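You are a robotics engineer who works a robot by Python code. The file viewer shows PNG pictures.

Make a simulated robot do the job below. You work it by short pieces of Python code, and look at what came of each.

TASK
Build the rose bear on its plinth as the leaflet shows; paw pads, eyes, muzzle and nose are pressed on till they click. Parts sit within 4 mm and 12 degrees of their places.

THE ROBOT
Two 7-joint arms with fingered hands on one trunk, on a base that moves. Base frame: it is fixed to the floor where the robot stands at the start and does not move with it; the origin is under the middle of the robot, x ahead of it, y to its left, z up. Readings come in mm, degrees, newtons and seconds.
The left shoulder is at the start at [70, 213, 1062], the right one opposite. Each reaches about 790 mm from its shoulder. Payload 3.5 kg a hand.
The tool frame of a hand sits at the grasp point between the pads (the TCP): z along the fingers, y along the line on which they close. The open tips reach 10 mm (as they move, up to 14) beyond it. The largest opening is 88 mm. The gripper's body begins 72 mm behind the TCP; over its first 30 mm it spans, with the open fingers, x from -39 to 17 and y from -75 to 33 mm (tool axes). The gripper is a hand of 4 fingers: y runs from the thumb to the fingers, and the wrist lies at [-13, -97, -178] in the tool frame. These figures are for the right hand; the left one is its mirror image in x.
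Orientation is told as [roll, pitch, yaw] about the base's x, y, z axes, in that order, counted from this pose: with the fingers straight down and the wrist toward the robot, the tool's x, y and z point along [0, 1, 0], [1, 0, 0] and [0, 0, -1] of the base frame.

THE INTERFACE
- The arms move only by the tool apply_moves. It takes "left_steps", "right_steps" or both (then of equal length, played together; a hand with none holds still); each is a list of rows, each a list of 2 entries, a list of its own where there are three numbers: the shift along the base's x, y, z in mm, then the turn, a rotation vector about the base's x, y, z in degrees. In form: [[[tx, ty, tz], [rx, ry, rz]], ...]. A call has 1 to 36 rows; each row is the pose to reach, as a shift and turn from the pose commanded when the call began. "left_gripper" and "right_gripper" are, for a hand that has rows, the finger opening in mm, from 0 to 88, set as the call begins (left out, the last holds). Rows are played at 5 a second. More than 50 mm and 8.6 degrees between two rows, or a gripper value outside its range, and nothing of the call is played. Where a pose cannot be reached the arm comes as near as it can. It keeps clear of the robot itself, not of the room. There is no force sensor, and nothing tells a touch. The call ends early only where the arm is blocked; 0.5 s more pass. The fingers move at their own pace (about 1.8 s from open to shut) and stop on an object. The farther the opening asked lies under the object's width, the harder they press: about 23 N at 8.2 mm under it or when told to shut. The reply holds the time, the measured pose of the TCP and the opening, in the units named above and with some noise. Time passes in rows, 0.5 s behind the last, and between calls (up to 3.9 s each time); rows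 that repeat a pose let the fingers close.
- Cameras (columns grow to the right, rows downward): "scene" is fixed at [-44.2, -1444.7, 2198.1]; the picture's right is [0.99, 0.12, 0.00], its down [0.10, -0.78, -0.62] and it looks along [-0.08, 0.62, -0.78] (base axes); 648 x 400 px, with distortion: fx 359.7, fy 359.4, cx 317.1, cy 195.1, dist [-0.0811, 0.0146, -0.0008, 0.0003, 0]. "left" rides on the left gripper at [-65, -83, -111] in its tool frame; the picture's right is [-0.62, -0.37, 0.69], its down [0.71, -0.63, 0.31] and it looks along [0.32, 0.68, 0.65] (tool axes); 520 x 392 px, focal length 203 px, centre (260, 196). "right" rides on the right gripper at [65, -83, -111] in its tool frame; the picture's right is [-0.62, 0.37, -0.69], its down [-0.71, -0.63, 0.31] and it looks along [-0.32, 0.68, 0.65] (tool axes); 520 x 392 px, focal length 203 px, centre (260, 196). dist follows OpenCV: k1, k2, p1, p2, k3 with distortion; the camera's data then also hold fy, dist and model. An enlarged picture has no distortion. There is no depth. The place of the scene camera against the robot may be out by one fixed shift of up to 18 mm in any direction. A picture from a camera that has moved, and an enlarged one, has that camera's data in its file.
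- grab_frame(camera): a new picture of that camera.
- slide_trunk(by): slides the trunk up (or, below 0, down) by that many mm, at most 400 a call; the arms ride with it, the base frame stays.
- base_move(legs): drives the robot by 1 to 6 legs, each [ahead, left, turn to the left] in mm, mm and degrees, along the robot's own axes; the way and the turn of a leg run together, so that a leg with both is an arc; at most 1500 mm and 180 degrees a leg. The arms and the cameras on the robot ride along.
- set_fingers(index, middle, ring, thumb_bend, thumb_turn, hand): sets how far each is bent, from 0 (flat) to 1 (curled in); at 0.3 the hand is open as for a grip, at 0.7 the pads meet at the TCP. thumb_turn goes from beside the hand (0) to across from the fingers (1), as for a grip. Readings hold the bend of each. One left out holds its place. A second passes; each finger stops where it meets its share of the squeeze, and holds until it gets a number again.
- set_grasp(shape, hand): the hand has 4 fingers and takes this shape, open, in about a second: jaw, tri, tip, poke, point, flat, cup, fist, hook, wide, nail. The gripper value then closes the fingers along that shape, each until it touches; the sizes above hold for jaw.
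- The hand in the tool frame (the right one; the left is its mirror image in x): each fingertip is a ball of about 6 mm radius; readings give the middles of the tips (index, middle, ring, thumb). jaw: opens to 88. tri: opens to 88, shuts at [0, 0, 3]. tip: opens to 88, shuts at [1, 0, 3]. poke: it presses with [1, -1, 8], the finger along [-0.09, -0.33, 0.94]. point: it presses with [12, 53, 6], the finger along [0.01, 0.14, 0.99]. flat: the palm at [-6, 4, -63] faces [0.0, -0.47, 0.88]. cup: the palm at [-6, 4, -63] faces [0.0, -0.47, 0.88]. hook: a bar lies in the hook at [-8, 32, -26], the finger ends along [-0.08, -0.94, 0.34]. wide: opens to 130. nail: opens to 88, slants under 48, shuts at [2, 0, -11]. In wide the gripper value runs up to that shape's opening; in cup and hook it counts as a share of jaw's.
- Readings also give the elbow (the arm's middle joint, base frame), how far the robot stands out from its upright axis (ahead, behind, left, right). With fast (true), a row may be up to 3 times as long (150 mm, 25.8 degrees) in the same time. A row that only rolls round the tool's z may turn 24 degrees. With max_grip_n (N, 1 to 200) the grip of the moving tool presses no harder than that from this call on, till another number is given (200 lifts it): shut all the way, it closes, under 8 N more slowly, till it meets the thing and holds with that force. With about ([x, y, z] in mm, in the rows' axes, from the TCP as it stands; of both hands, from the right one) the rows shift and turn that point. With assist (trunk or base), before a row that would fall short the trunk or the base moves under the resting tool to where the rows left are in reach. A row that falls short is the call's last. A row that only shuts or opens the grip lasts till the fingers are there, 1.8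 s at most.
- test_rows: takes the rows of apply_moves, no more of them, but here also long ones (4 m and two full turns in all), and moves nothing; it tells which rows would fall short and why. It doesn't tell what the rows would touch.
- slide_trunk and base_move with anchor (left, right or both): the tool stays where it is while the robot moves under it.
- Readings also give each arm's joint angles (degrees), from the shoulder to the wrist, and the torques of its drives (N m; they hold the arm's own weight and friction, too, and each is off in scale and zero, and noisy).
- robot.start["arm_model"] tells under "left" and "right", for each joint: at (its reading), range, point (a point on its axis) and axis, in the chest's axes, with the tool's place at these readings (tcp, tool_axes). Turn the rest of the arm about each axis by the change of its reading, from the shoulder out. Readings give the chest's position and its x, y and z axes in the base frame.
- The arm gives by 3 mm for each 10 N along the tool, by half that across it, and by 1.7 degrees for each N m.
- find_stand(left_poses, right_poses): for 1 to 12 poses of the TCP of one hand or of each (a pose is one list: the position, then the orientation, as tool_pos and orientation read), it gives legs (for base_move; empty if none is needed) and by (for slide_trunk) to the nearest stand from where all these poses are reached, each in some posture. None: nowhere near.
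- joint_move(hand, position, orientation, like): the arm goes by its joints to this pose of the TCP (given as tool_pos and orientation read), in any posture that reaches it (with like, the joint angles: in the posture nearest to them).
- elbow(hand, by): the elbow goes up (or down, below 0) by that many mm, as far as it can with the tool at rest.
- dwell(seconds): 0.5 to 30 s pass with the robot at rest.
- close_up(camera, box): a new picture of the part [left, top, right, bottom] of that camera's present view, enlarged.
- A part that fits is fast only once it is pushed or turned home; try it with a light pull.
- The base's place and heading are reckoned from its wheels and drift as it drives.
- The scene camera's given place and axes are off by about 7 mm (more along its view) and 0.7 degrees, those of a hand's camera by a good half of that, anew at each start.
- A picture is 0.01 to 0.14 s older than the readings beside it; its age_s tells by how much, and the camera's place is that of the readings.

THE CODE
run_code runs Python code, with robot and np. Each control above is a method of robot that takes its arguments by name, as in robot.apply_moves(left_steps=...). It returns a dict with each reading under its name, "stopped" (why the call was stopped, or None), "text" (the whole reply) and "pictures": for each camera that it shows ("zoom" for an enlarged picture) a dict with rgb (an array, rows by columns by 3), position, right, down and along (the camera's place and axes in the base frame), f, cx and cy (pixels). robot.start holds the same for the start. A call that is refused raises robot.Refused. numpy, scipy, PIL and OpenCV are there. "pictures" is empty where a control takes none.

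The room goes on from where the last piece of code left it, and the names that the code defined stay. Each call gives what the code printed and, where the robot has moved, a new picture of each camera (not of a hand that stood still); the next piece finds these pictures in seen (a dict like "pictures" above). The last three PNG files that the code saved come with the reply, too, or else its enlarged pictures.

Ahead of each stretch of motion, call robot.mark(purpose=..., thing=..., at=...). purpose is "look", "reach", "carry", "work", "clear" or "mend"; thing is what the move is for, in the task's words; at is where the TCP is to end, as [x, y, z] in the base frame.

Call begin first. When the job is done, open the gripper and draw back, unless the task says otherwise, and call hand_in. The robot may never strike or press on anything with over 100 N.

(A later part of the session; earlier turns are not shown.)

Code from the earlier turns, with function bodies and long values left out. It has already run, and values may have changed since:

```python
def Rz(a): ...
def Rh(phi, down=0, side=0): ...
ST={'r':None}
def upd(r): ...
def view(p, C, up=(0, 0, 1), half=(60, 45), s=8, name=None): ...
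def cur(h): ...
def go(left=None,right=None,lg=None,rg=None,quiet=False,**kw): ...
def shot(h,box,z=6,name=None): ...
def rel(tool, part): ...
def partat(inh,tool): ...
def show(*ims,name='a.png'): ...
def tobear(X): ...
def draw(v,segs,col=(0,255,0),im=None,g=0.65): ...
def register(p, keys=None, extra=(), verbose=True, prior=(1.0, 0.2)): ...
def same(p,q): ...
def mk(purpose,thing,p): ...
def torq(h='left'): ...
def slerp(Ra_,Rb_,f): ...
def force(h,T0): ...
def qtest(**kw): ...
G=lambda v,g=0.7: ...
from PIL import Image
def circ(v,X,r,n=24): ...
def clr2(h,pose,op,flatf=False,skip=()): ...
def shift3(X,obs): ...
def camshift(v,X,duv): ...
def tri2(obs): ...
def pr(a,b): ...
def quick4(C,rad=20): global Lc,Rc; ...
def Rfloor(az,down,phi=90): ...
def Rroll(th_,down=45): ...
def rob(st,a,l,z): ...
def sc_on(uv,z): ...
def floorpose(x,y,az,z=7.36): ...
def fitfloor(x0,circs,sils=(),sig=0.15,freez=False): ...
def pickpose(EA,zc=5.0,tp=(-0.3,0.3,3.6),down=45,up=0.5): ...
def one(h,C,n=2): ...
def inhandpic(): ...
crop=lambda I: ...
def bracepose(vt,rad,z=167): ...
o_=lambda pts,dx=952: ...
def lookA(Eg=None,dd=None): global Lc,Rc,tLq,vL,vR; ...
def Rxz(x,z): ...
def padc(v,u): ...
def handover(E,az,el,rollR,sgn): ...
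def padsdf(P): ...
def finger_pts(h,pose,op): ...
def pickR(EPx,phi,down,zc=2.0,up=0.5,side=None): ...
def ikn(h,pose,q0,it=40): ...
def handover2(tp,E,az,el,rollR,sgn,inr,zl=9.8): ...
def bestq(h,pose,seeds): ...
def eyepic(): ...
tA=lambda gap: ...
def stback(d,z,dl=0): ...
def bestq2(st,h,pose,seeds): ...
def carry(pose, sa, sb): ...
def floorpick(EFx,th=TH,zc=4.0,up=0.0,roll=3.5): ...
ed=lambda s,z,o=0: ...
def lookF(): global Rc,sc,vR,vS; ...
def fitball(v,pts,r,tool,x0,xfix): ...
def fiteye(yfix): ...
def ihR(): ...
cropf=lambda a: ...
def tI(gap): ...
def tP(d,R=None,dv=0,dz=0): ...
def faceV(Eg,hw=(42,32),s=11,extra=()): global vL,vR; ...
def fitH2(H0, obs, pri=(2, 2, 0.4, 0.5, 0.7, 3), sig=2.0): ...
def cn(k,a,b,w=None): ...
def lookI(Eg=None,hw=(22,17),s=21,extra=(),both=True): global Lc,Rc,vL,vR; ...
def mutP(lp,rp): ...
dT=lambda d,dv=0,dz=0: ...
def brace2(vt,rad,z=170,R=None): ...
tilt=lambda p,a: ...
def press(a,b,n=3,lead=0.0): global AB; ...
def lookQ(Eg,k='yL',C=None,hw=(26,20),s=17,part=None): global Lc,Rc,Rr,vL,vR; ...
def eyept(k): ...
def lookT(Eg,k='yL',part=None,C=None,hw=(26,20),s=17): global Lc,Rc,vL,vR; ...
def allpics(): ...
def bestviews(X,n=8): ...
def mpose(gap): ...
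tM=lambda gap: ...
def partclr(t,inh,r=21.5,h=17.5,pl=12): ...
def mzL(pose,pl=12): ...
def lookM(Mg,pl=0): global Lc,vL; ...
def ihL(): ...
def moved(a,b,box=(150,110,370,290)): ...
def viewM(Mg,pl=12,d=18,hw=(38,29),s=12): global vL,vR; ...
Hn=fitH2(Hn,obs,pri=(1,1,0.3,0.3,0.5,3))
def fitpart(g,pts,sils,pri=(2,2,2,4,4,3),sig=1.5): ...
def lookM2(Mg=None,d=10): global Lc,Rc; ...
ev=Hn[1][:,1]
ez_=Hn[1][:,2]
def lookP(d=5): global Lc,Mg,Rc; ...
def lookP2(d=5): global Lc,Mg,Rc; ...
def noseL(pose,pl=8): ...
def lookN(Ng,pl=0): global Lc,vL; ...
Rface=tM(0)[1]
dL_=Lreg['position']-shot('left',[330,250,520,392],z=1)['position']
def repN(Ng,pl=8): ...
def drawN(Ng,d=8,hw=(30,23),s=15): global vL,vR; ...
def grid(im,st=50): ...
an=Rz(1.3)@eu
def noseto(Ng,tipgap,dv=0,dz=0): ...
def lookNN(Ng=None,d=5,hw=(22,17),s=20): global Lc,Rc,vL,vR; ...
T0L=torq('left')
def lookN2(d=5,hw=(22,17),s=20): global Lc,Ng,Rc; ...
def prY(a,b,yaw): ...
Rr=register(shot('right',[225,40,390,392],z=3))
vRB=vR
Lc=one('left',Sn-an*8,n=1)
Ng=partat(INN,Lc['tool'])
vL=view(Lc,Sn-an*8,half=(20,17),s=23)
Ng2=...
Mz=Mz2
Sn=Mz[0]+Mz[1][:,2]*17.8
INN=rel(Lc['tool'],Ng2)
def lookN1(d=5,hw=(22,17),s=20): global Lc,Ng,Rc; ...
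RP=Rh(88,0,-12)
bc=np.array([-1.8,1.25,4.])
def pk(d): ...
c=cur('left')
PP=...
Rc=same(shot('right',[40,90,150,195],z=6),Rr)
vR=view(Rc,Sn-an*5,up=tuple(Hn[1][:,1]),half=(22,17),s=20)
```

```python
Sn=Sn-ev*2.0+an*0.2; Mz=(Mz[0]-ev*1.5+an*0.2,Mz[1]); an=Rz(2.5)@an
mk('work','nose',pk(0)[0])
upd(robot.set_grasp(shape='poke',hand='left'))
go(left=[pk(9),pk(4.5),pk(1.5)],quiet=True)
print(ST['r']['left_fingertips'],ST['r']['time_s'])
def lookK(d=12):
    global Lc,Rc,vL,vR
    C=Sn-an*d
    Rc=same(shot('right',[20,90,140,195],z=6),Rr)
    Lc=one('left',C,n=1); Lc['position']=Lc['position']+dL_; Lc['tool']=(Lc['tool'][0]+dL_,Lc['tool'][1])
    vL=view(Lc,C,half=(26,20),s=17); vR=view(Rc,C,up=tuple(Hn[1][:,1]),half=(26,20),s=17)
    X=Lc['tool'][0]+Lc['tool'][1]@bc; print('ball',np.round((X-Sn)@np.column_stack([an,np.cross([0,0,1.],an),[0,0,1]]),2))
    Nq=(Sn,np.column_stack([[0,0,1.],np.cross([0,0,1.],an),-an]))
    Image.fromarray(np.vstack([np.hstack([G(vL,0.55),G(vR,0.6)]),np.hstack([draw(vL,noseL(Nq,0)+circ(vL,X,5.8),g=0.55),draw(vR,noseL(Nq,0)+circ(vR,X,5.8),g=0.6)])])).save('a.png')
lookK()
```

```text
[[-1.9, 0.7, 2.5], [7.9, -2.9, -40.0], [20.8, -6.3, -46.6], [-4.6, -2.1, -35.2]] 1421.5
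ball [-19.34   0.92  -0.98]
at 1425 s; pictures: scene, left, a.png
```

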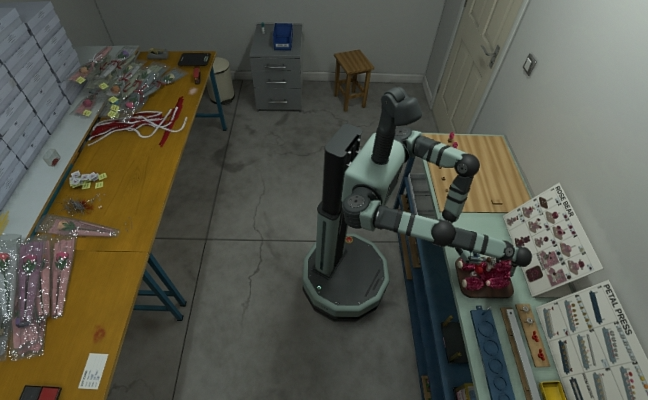

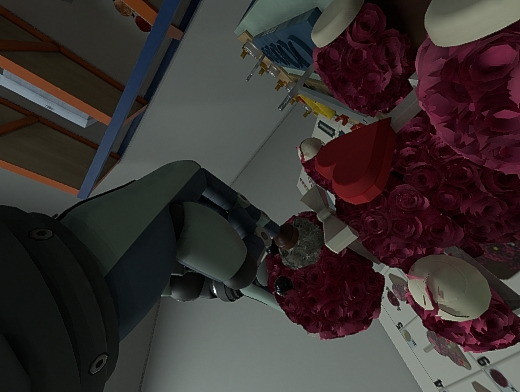

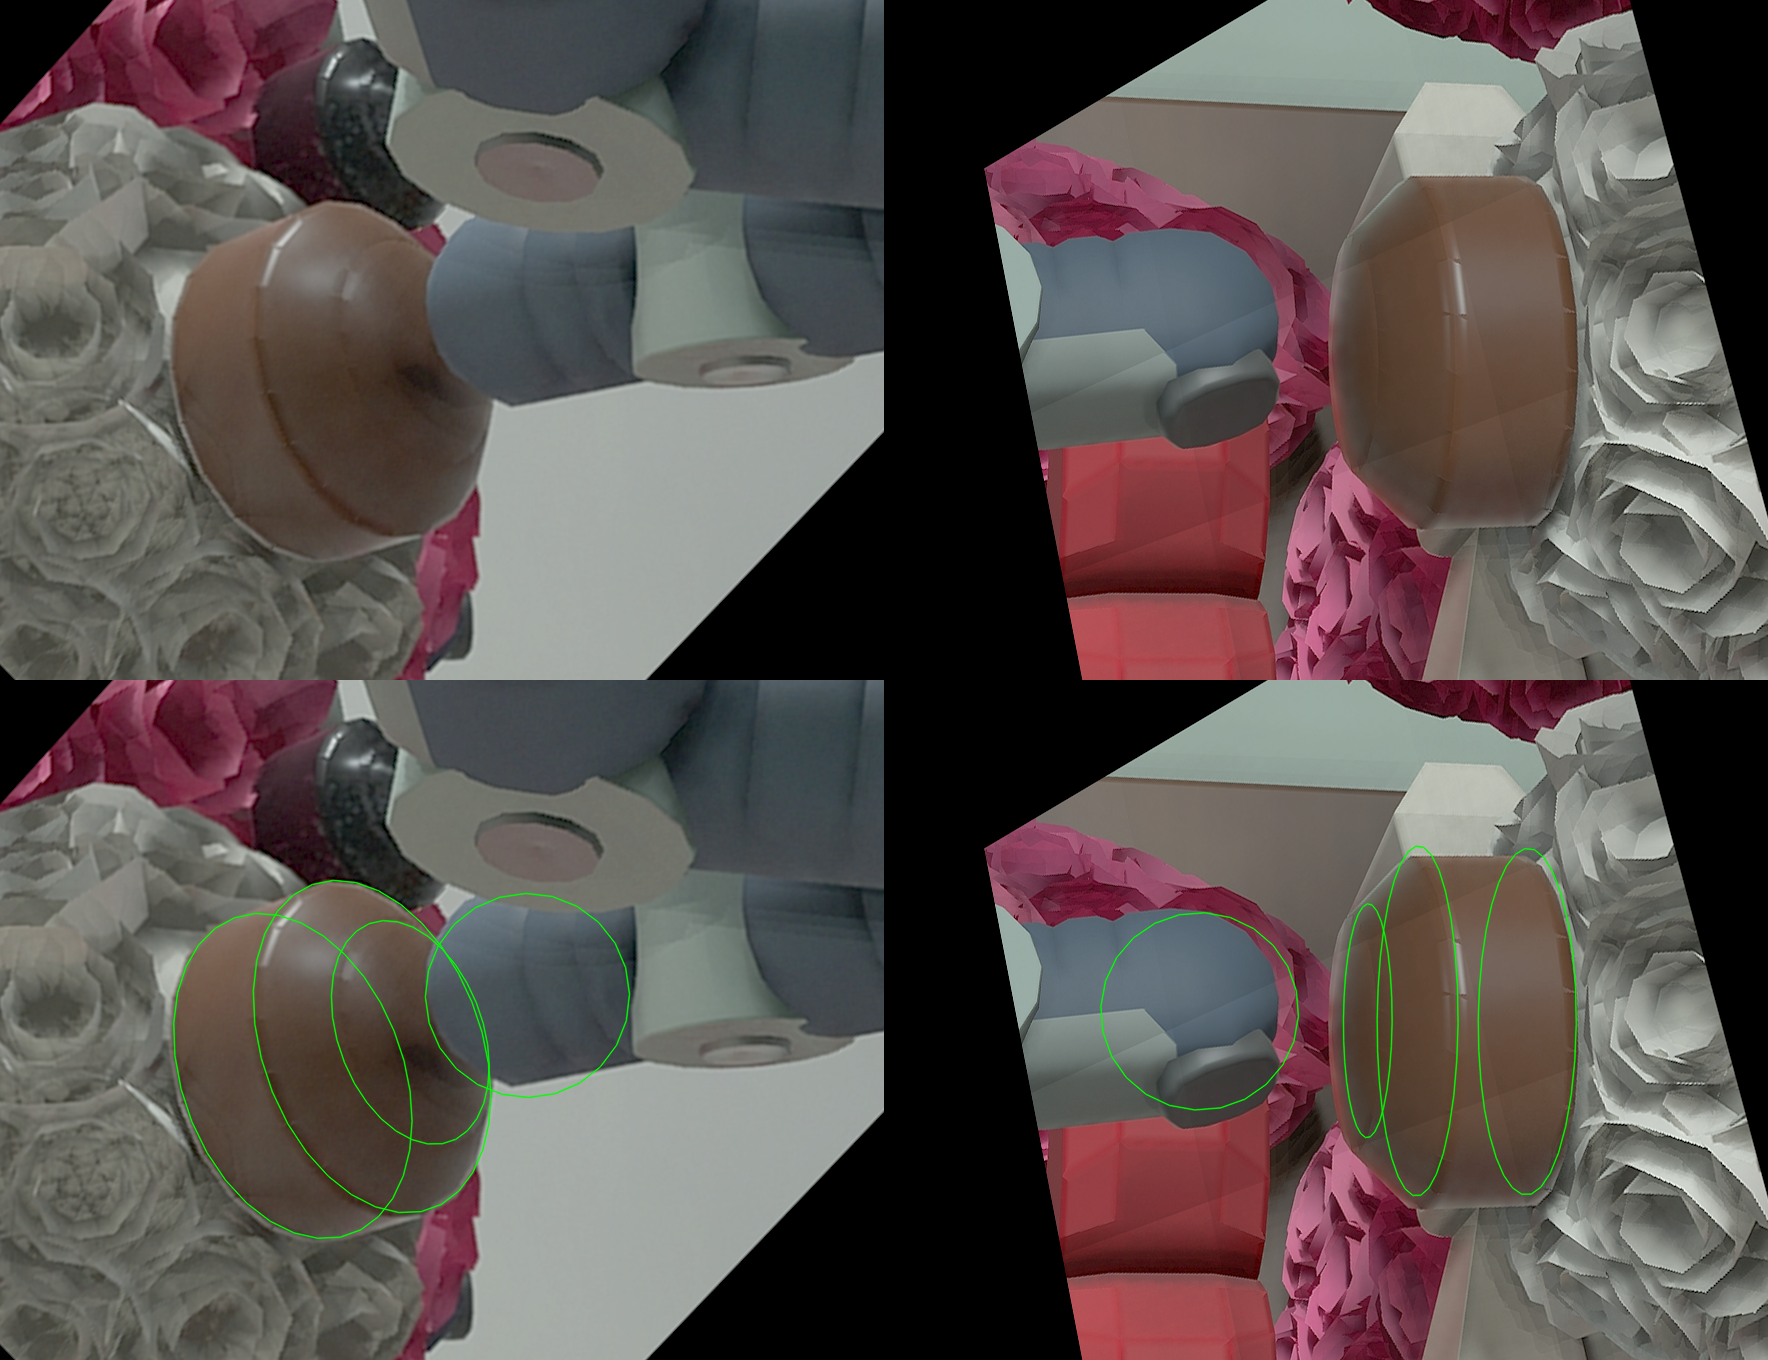

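```python
cL=cur('left'); cR=cur('right'); n_=-an; lat=-ev*1.0+ez_*0.5; T0L=torq('left'); T0R=torq('right'); mk('work','nose',cL[0]+an*19)
ps=[pr(*x) for x in [(0.8,3.5),(1.8,7),(3.0,9.5),(5.0,11.8),(7.2,14.6),(9.5,17.8),(12,21.3)]]
go(left=[p[0] for p in ps],right=[p[1] for p in ps],quiet=True); AB=[12,21.3]
print(ST['r']['stopped'],'FL',force('left',T0L),ST['r']['left_fingertips'][0],ST['r']['time_s'])
def lookK2(d=10):
    global Lc,Rc,vL,vR
    C=Sn-an*d; Rc=shot('right',[60,105,170,210],z=6); Lc=one('left',C,n=1); Lc['position']=Lc['position']+dL_
    vL=view(Lc,C,half=(26,20),s=17); vR=view(Rc,C,up=tuple(Hn[1][:,1]),half=(26,20),s=17); show(G(vL,0.55),G(vR,0.6))
lookK2()
```

```text
None FL [12.1  0.9  1. ] [-1.4, -1.2, 1.2] 1427.2
at 1427 s; pictures: scene, right, left, a.png
```

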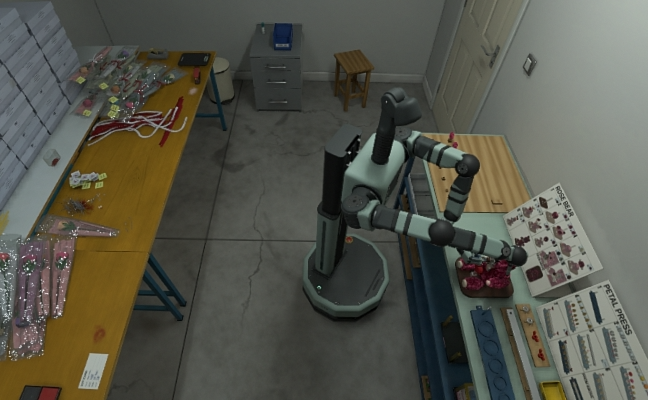

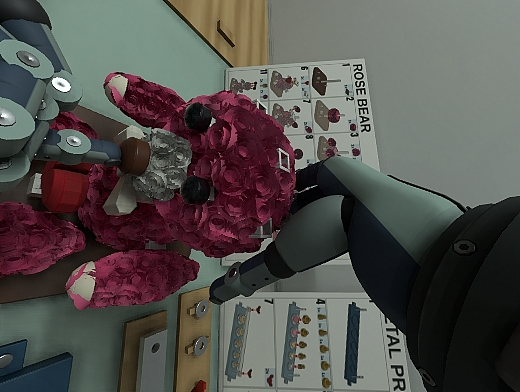

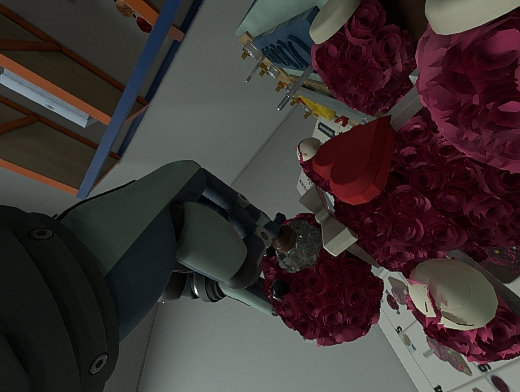

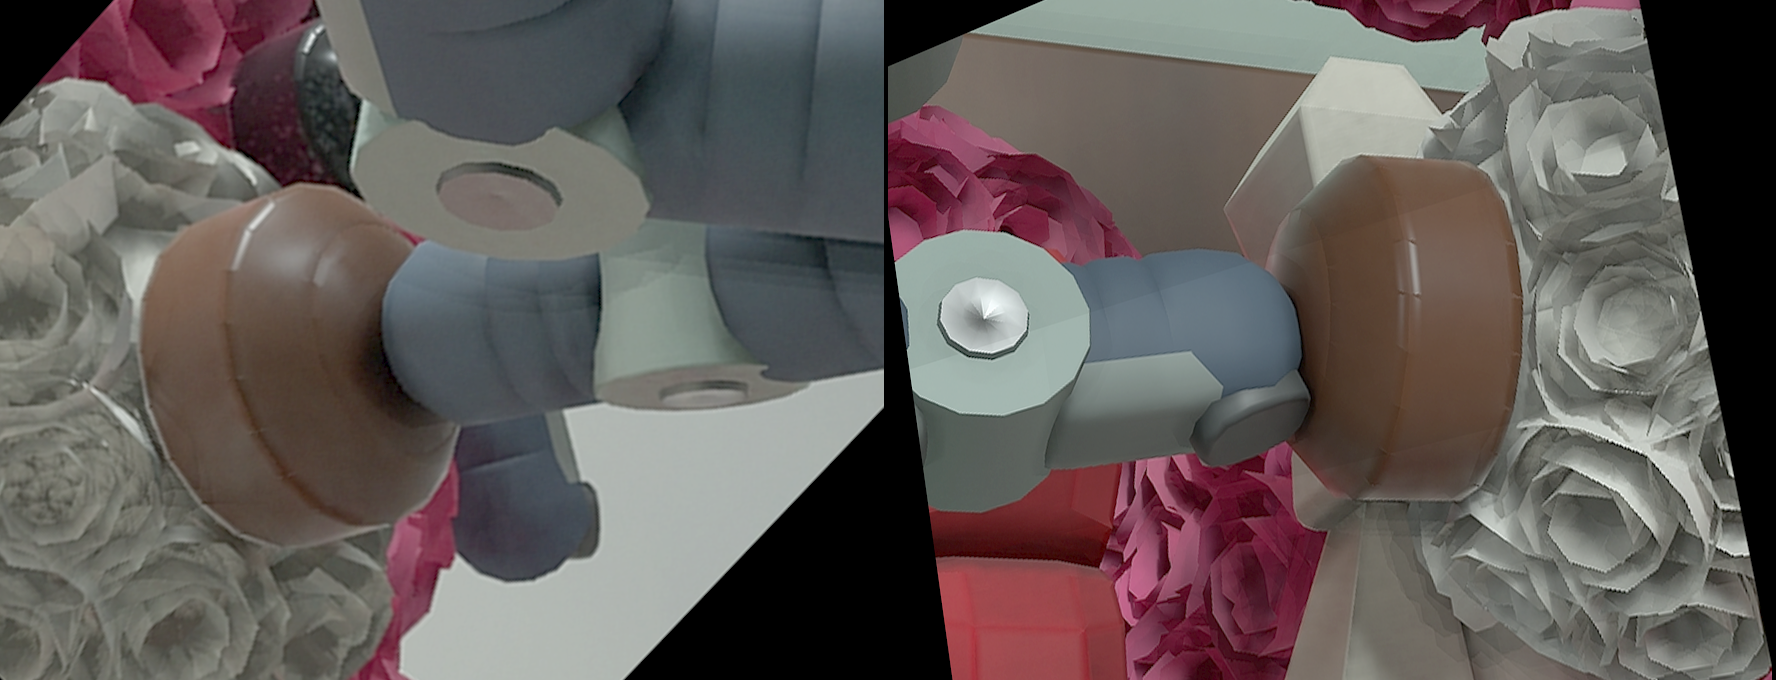

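```python
press(20.3,31,n=4); lookK2(); print(ST['r']['time_s'])
```

```text
None FL [29.5 -2.7 -4.7] FR [-17.8   3.4 -15.6] [-1.8, -1.7, 1.5] [-3.3, 53.2, -0.8]
1428.5
at 1428 s; pictures: scene, right, a.png
```

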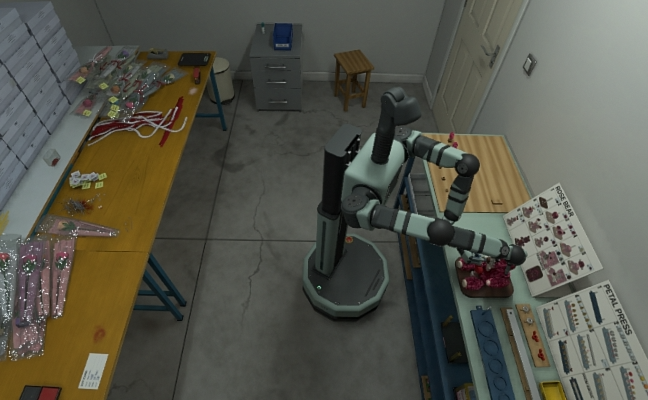

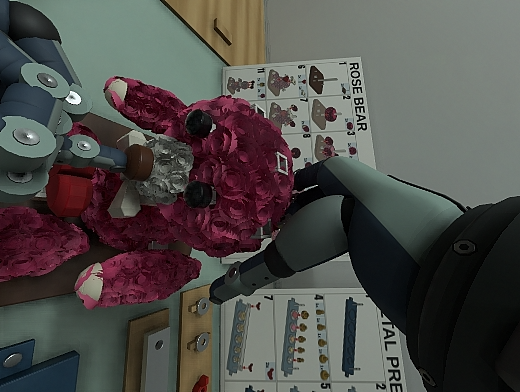

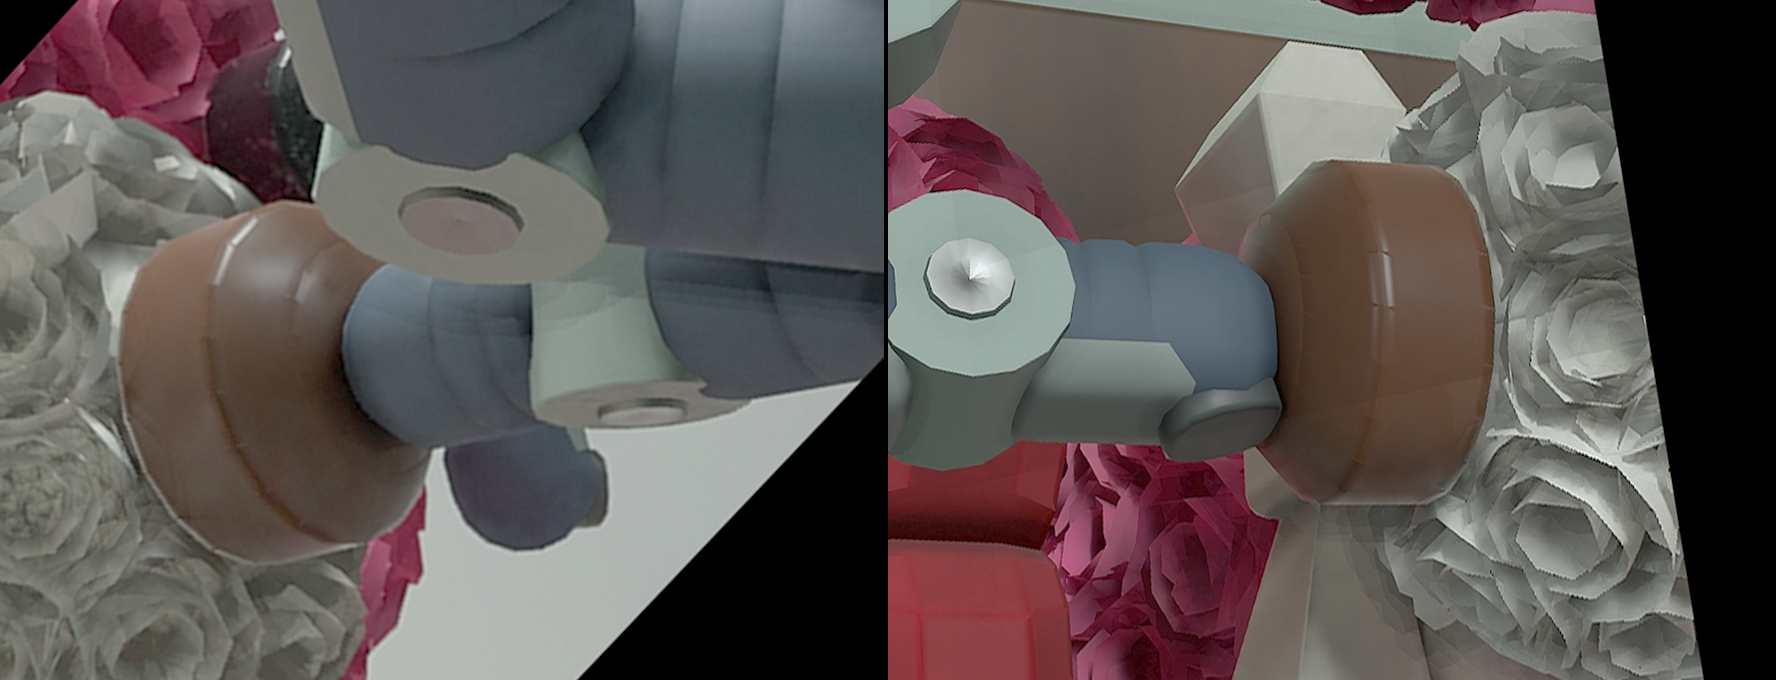

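```python
ps=[pr(*x) for x in [(16.3,26),(12,21),(8.3,16),(5.3,11.5),(2,7),(-4,3),(-10,0)]]
Rface2=Rz(3.2)@Rface
L_=[p[0] for p in ps]; L_[-2]=(L_[-2][0],slerp(RP,Rface2,0.35)); L_[-1]=(L_[-1][0],slerp(RP,Rface2,0.75))
mk('clear','nose',L_[-1][0])
go(left=L_,right=[p[1] for p in ps],quiet=True); AB=[-10,0]
print(ST['r']['stopped'])
upd(robot.set_grasp(shape='tri',hand='left'))
Rr=register(shot('right',[225,40,390,392],z=3))
Lreg=register(shot('left',[330,250,520,392],z=3)); dL_=Lreg['position']-shot('left',[330,250,520,392],z=1)['position']; print(dL_)
lookK(6); print(ST['r']['time_s'])
```

```text
None
reg right 267 d [-0.42  0.7  -0.35 -0.    0.04  0.1 ] rms 0.05 true-cmd [-0.72  1.29 -1.04] [0.05 0.12 0.15]
reg left 44 d [-0.81  0.44 -0.46  0.09  0.05  0.09] rms 0.1 true-cmd [-1.09 -0.11 -1.  ] [0.07 0.02 0.01]
[-0.99  0.36 -0.24]
ball [-28.83  -0.38  -0.32]
1431.7
at 1432 s; pictures: scene, right, left, a.png
```

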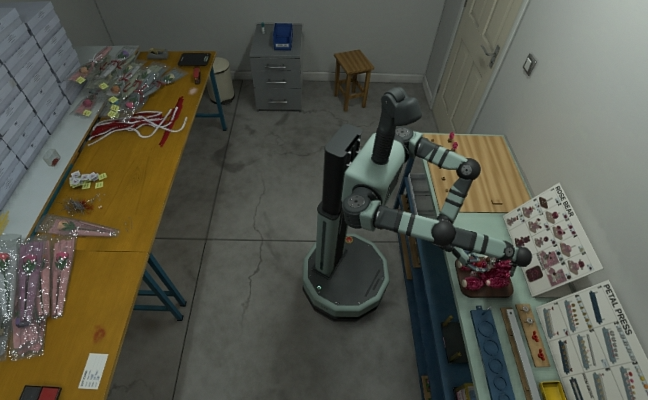

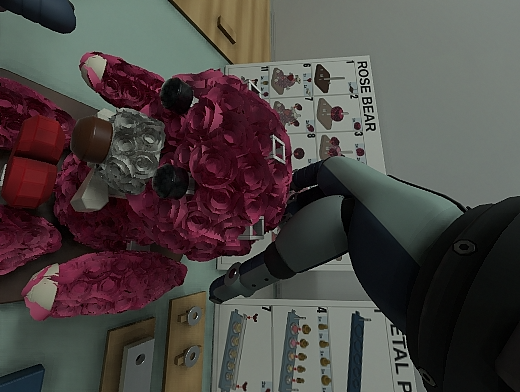

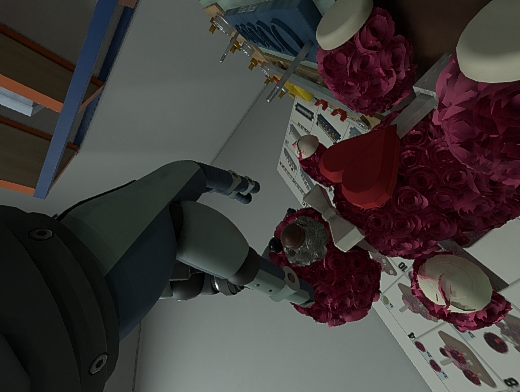

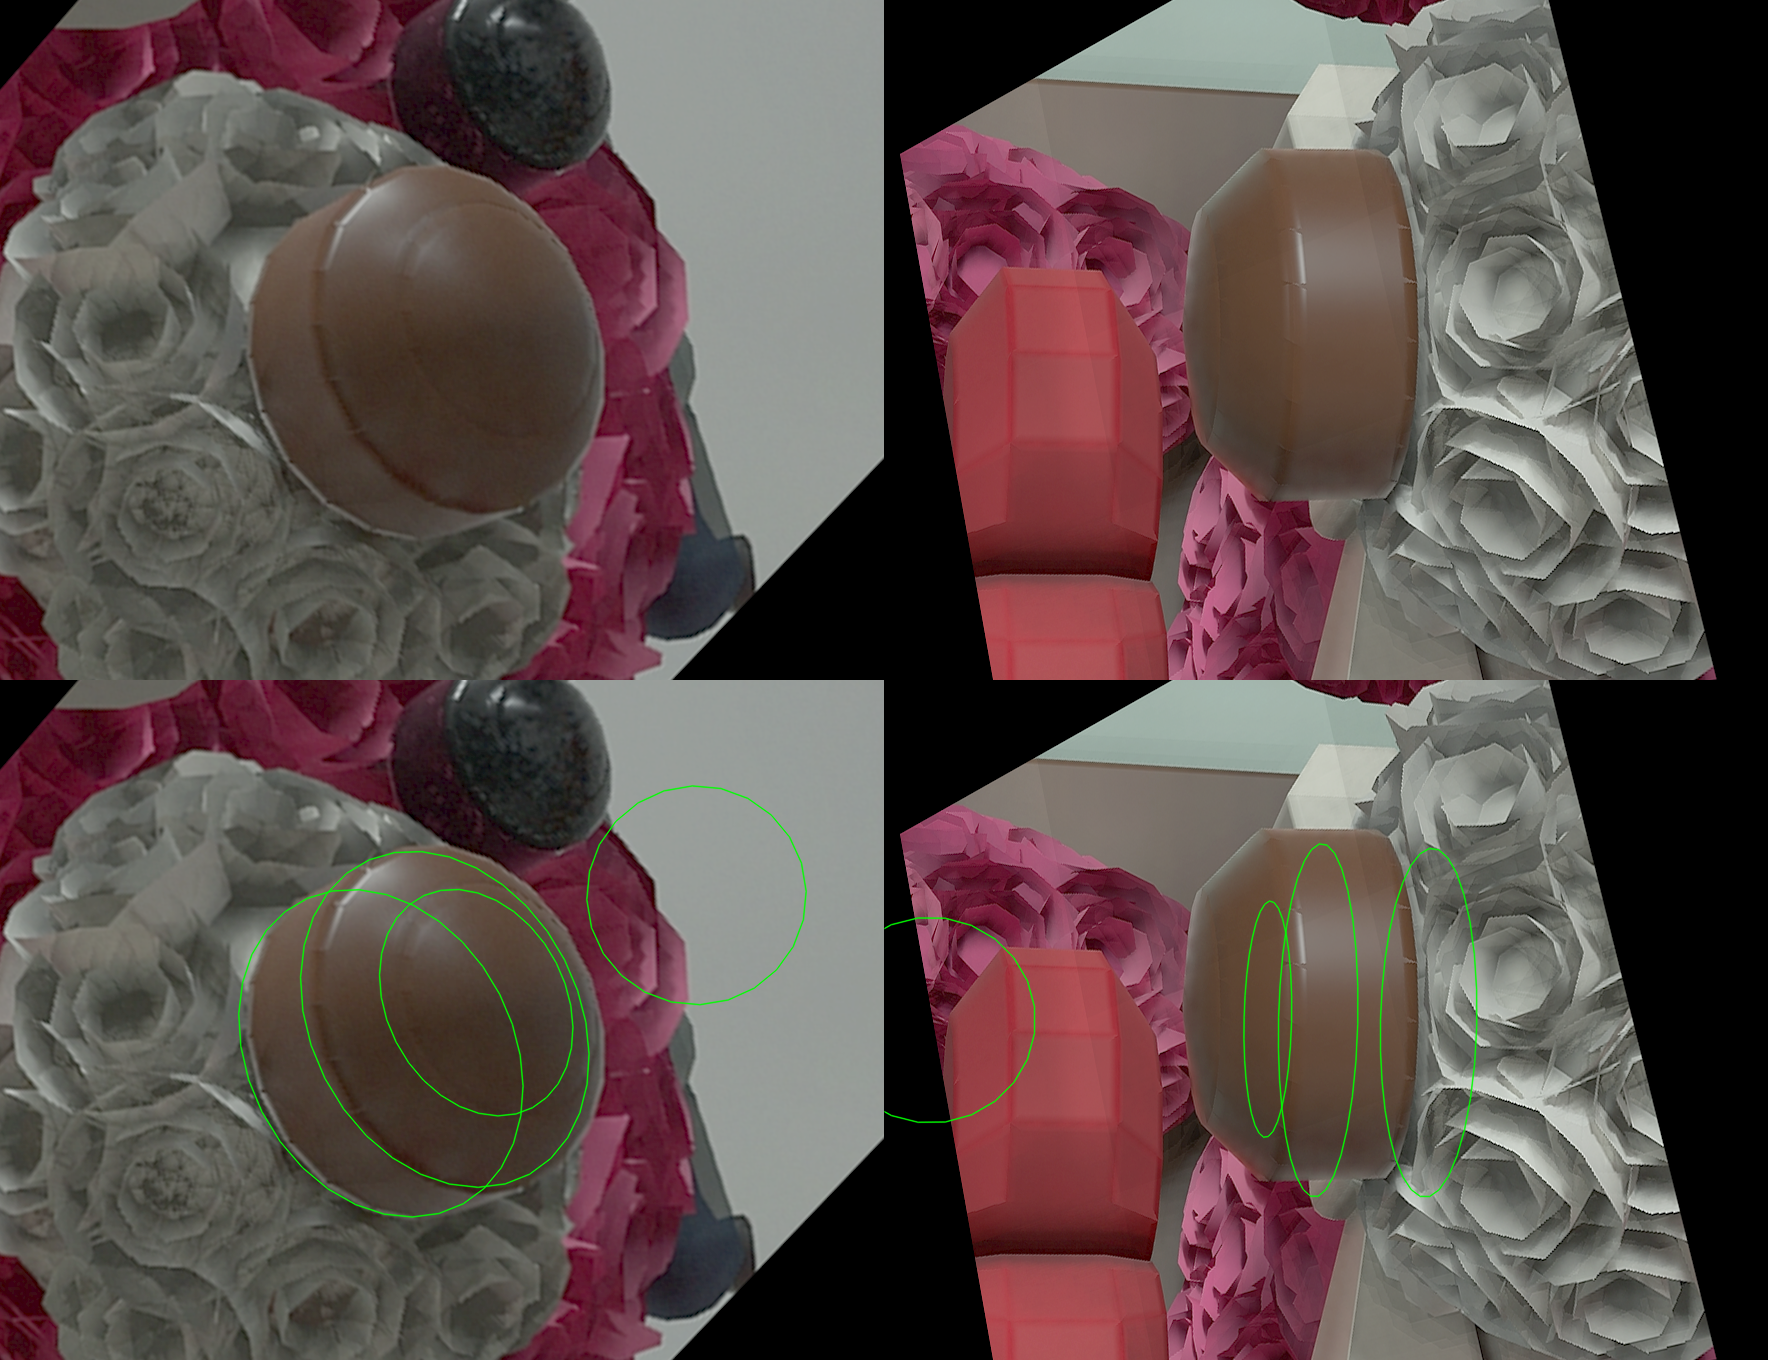

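```python
d=shift3(Sn-an*5,[(vL,(13,0)),(vR,(-59,-16))]); print(np.round(d@Hn[1],2)); Sn=Sn+d; Mz=(Mz[0]+d,Mz[1])
tG=(Sn-Rface2@np.array([0.5,0.8,9.0])+an*1.0+ez_*0.6,Rface2); mk('work','nose',tG[0])
c=cur('left'); print(np.round((tG[0]-c[0])@Hn[1],1))
PP=[(c[0]+(tG[0]-c[0])*f,slerp(c[1],Rface2,min(1,f*3))) for f in (0.1,0.25,0.45,0.65,0.82,0.94,1)]
go(left=PP,lg=30,max_grip_n=16,quiet=True)
Lc=one('left',Sn-an*5,n=1); Lc['position']=Lc['position']+dL_; Lc['tool']=(Lc['tool'][0]+dL_,Lc['tool'][1])
print(np.round((Sn-Lc['tool'][0])@Lc['tool'][1],2),ST['r']['left_opening']); lookK(6)
```

```text
[-3.23  1.14 -1.29]
[20.2  2.4 -3.5]
[ 0.52  0.72 10.27] 28.9
ball [-6.26 -0.48 -2.37]
at 1434 s; pictures: scene, left, a.png
```

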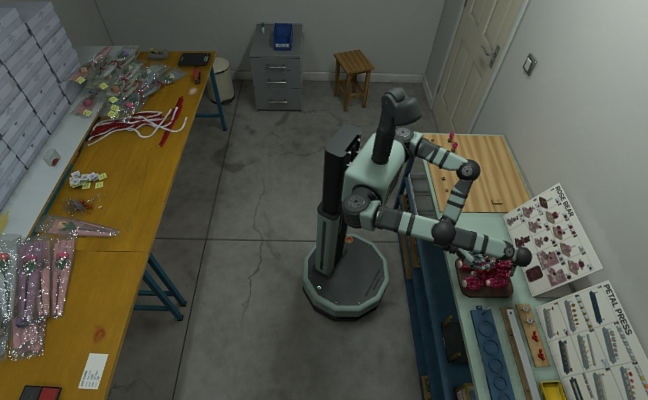

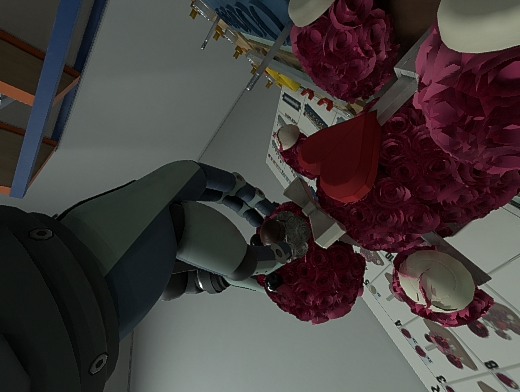

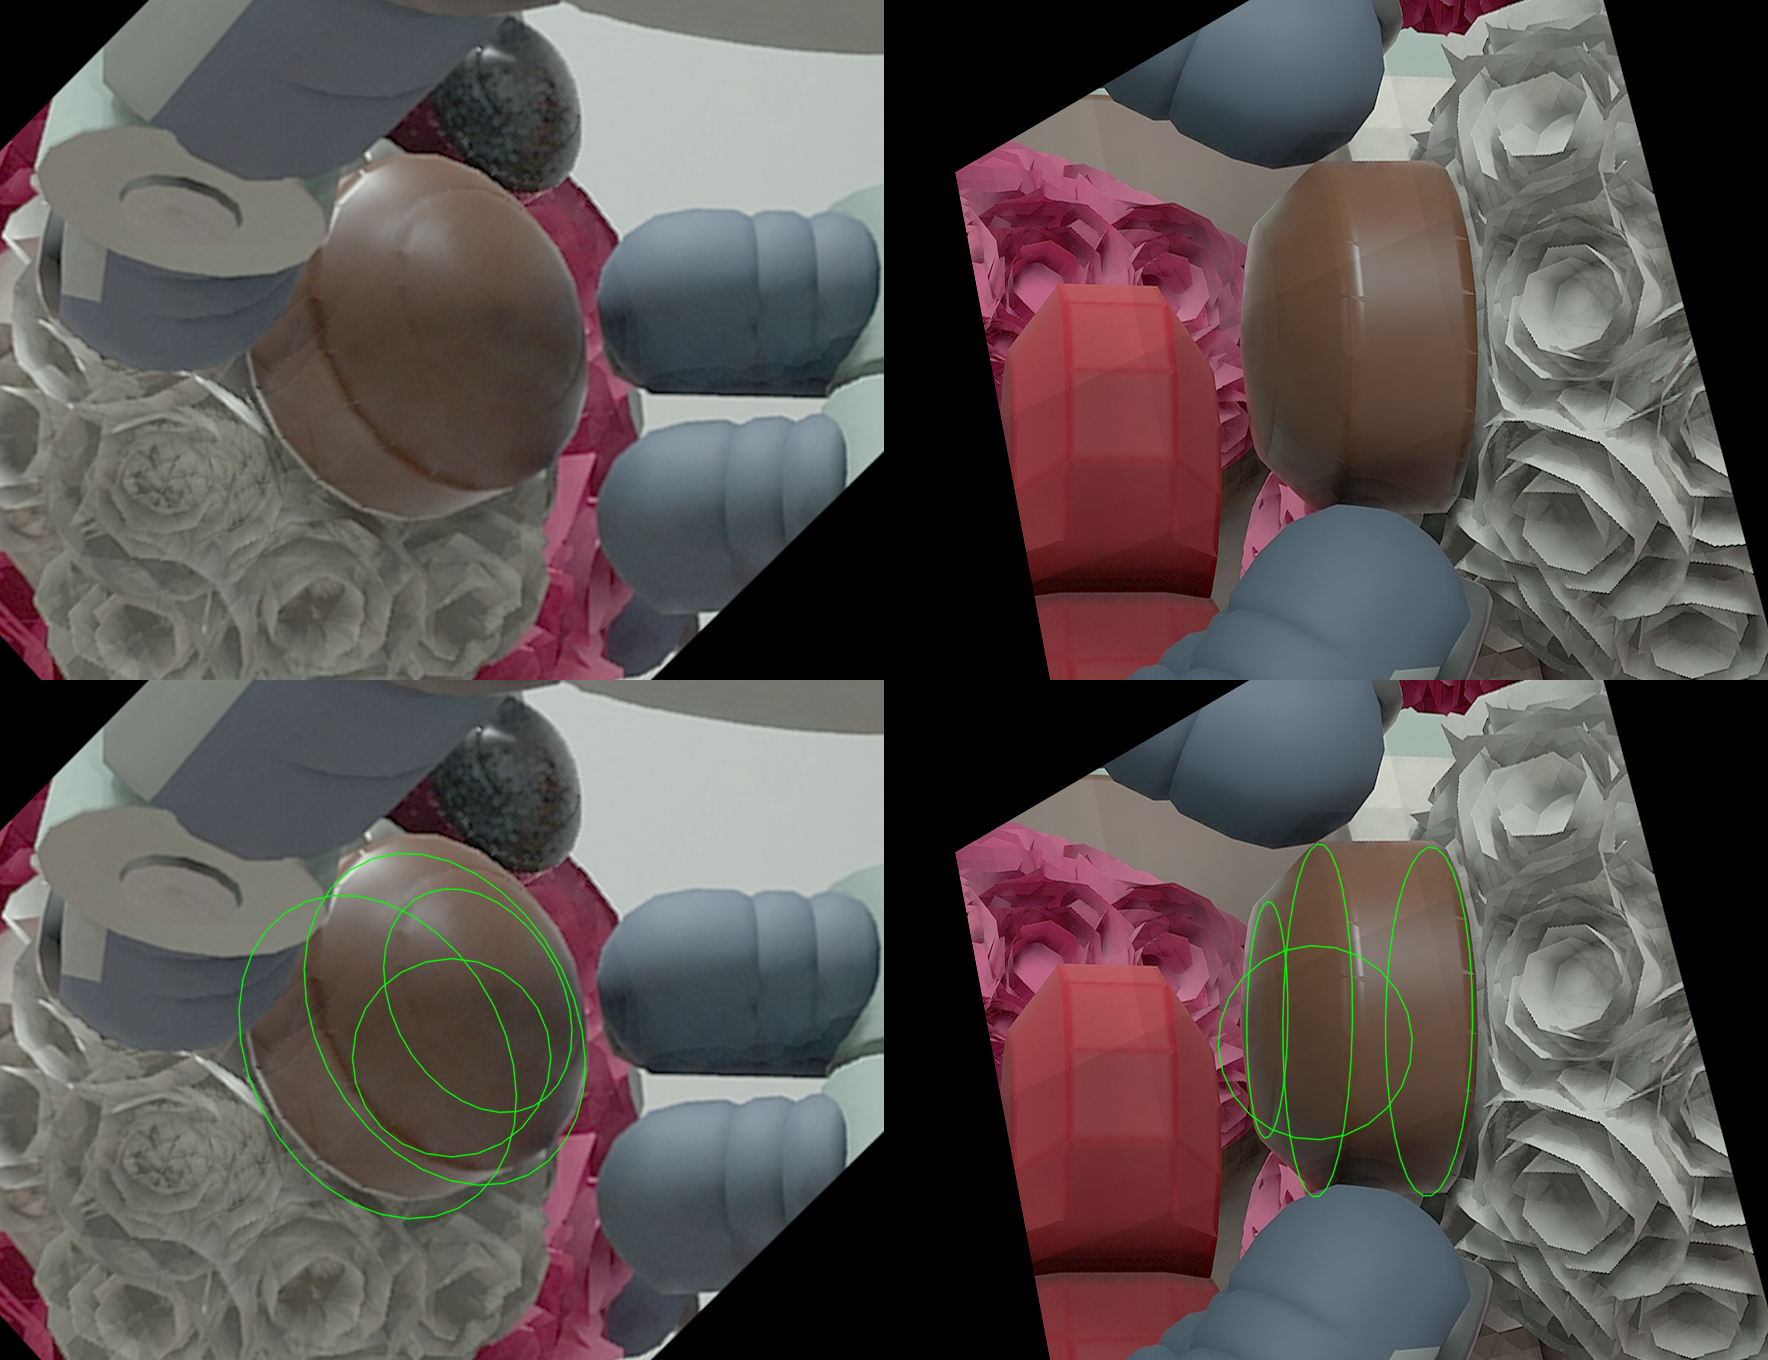

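```python
c=cur('left'); c1=(c[0]+an*1.9+ez_*0.8+ev*0.3,c[1])
go(left=[c1,c1,c1],lg=0,max_grip_n=4,quiet=True)
print(ST['r']['left_opening'],ST['r']['left_fingertips'])
Rc=same(shot('right',[30,80,180,215],z=6),Rr); vRB=view(Rc,Sn+an*8,up=tuple(Hn[1][:,1]),half=(36,28),s=12.5); T0L=torq('left')
show(G(vRB,0.6),G(vRB,0.6))
```

```text
15.7 [[-7.2, 12.1, 3.0], [6.6, 13.1, 2.9], [21.5, -5.5, -47.3], [-0.7, -15.5, 1.9]]
at 1435 s; pictures: scene, left, a.png
```

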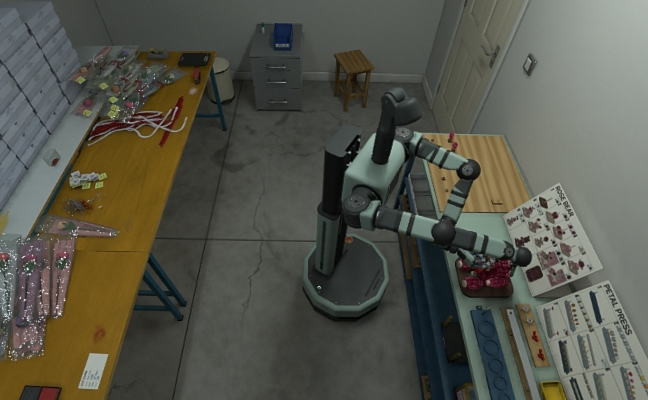

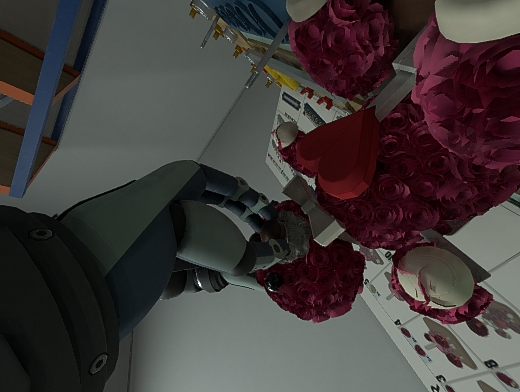

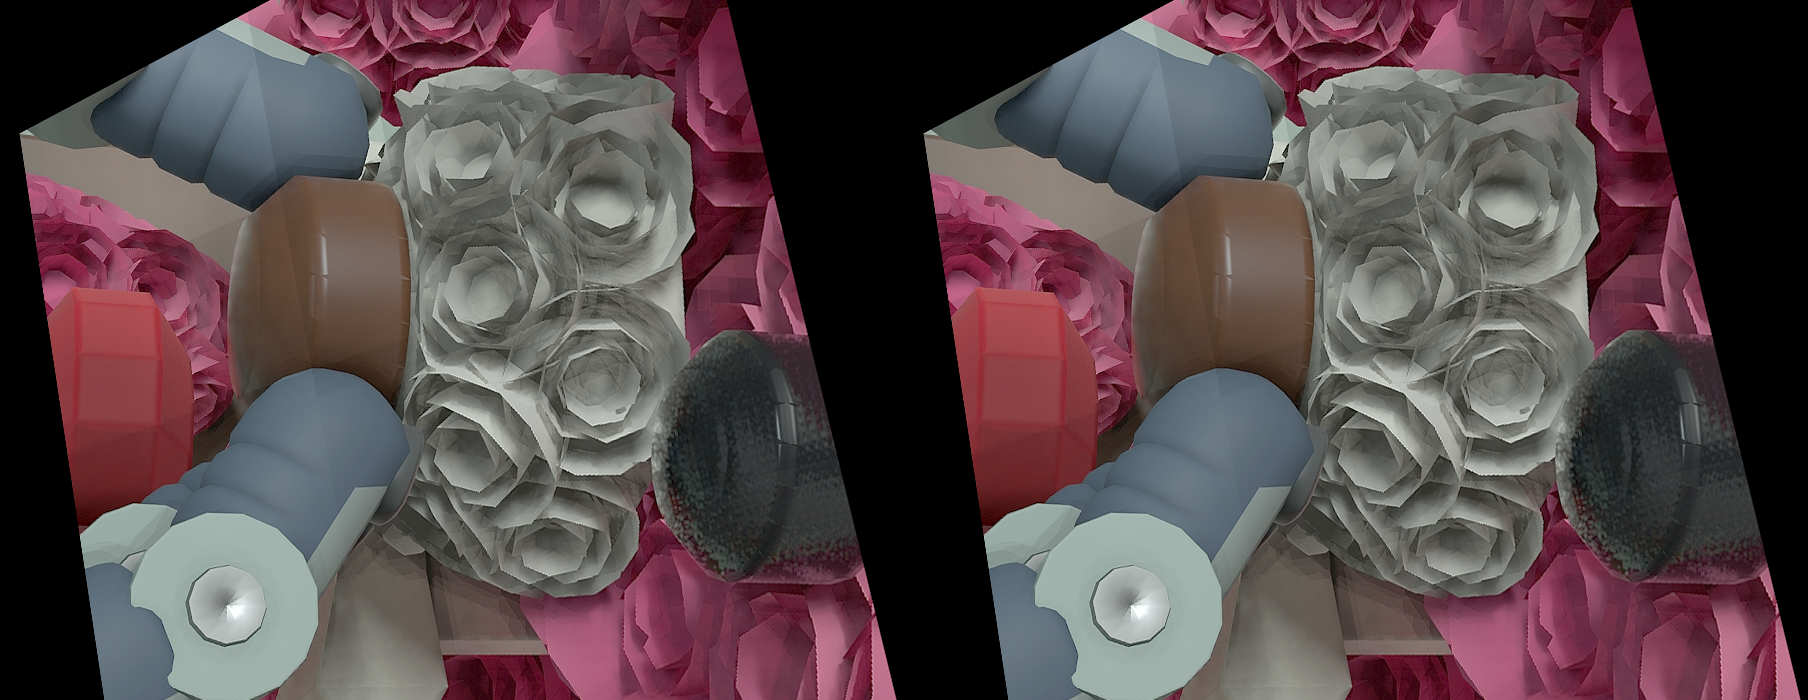

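```python
c=cur('left'); mk('work','nose',c[0]-an*5)
go(left=[(c[0]-an*1.5-ev*0.3,c[1]),(c[0]-an*3.3-ev*0.6,c[1]),(c[0]-an*5.2-ev*0.9,c[1])],quiet=True)
print(ST['r']['stopped'],'FL',force('left',T0L),ST['r']['left_opening'])
Rc=same(shot('right',[30,80,180,215],z=6),Rr); vR=view(Rc,Sn+an*8,up=tuple(Hn[1][:,1]),half=(36,28),s=12.5)
show(G(vRB,0.6),G(vR,0.6))
```

```text
None FL [0.1 1.3 0.7] 14.2
at 1436 s; pictures: scene, left, a.png
```

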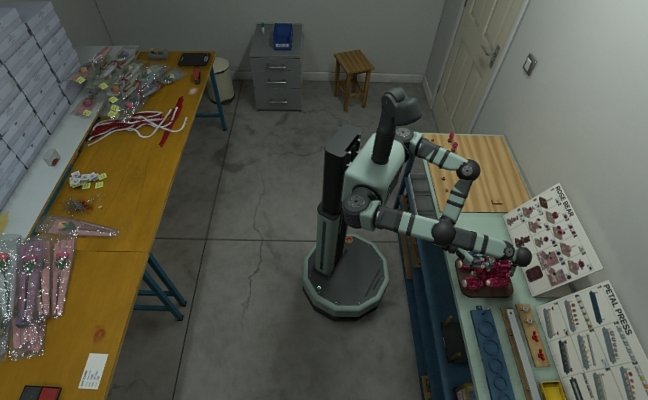

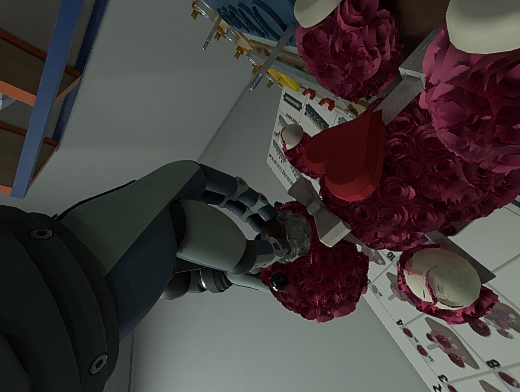

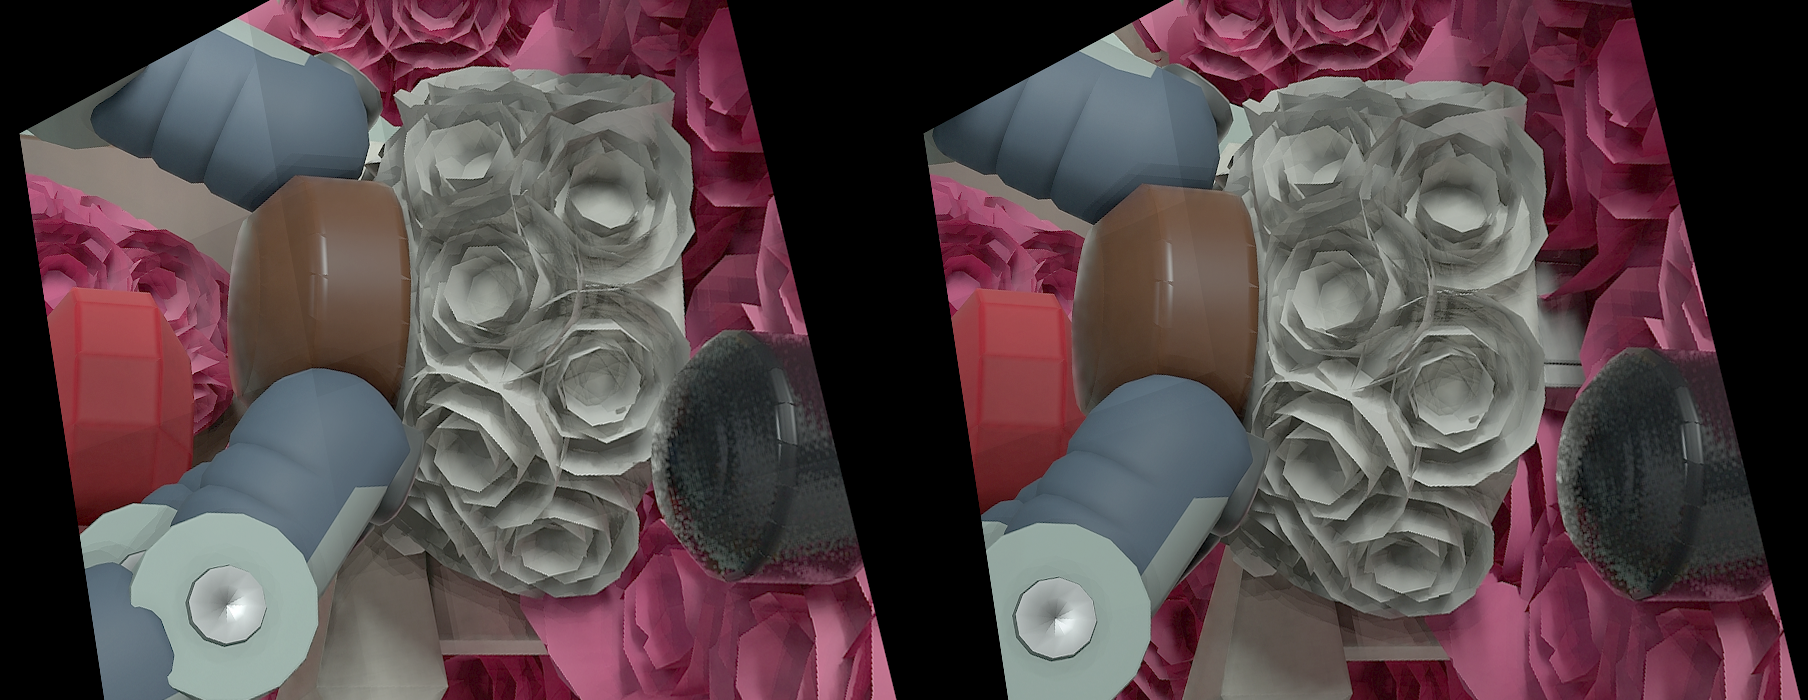

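```python
c=cur('left'); mk('mend','muzzle',c[0]-an*10)
go(left=[(c[0]-an*x,c[1]) for x in (0.3,1.5,4.3,7.3,10)],lg=0,max_grip_n=13,quiet=True)
print(ST['r']['stopped'],'FL',force('left',T0L),ST['r']['left_opening'],ST['r']['left_fingertips'],ST['r']['time_s'])
Sm2=Sn+an*18.0
Rc=same(shot('right',[70,90,190,200],z=6),Rr); Lc=shot('left',[245,195,331,285],z=6); Lc['position']=Lc['position']+dL_; Lc['tool']=(Lc['tool'][0]+dL_,Lc['tool'][1])
vL=view(Lc,Sm2-an*14,half=(36,30),s=12.5); vR=view(Rc,Sm2-an*8,up=tuple(Hn[1][:,1]),half=(22.5,18.75),s=20)
Image.fromarray(np.hstack([grid(G(vL,0.5)),np.zeros((750,100,3),np.uint8),grid(G(vR,0.55))])).save('a.png')
```

```text
None FL [-2.5  2.5  2.2] 12.4 [[-7.9, 12.6, 2.4], [7.7, 11.4, 2.2], [20.4, -2.7, -55.0], [0.1, -14.4, 2.8]] 1437.2
at 1437 s; pictures: scene, left, a.png
```

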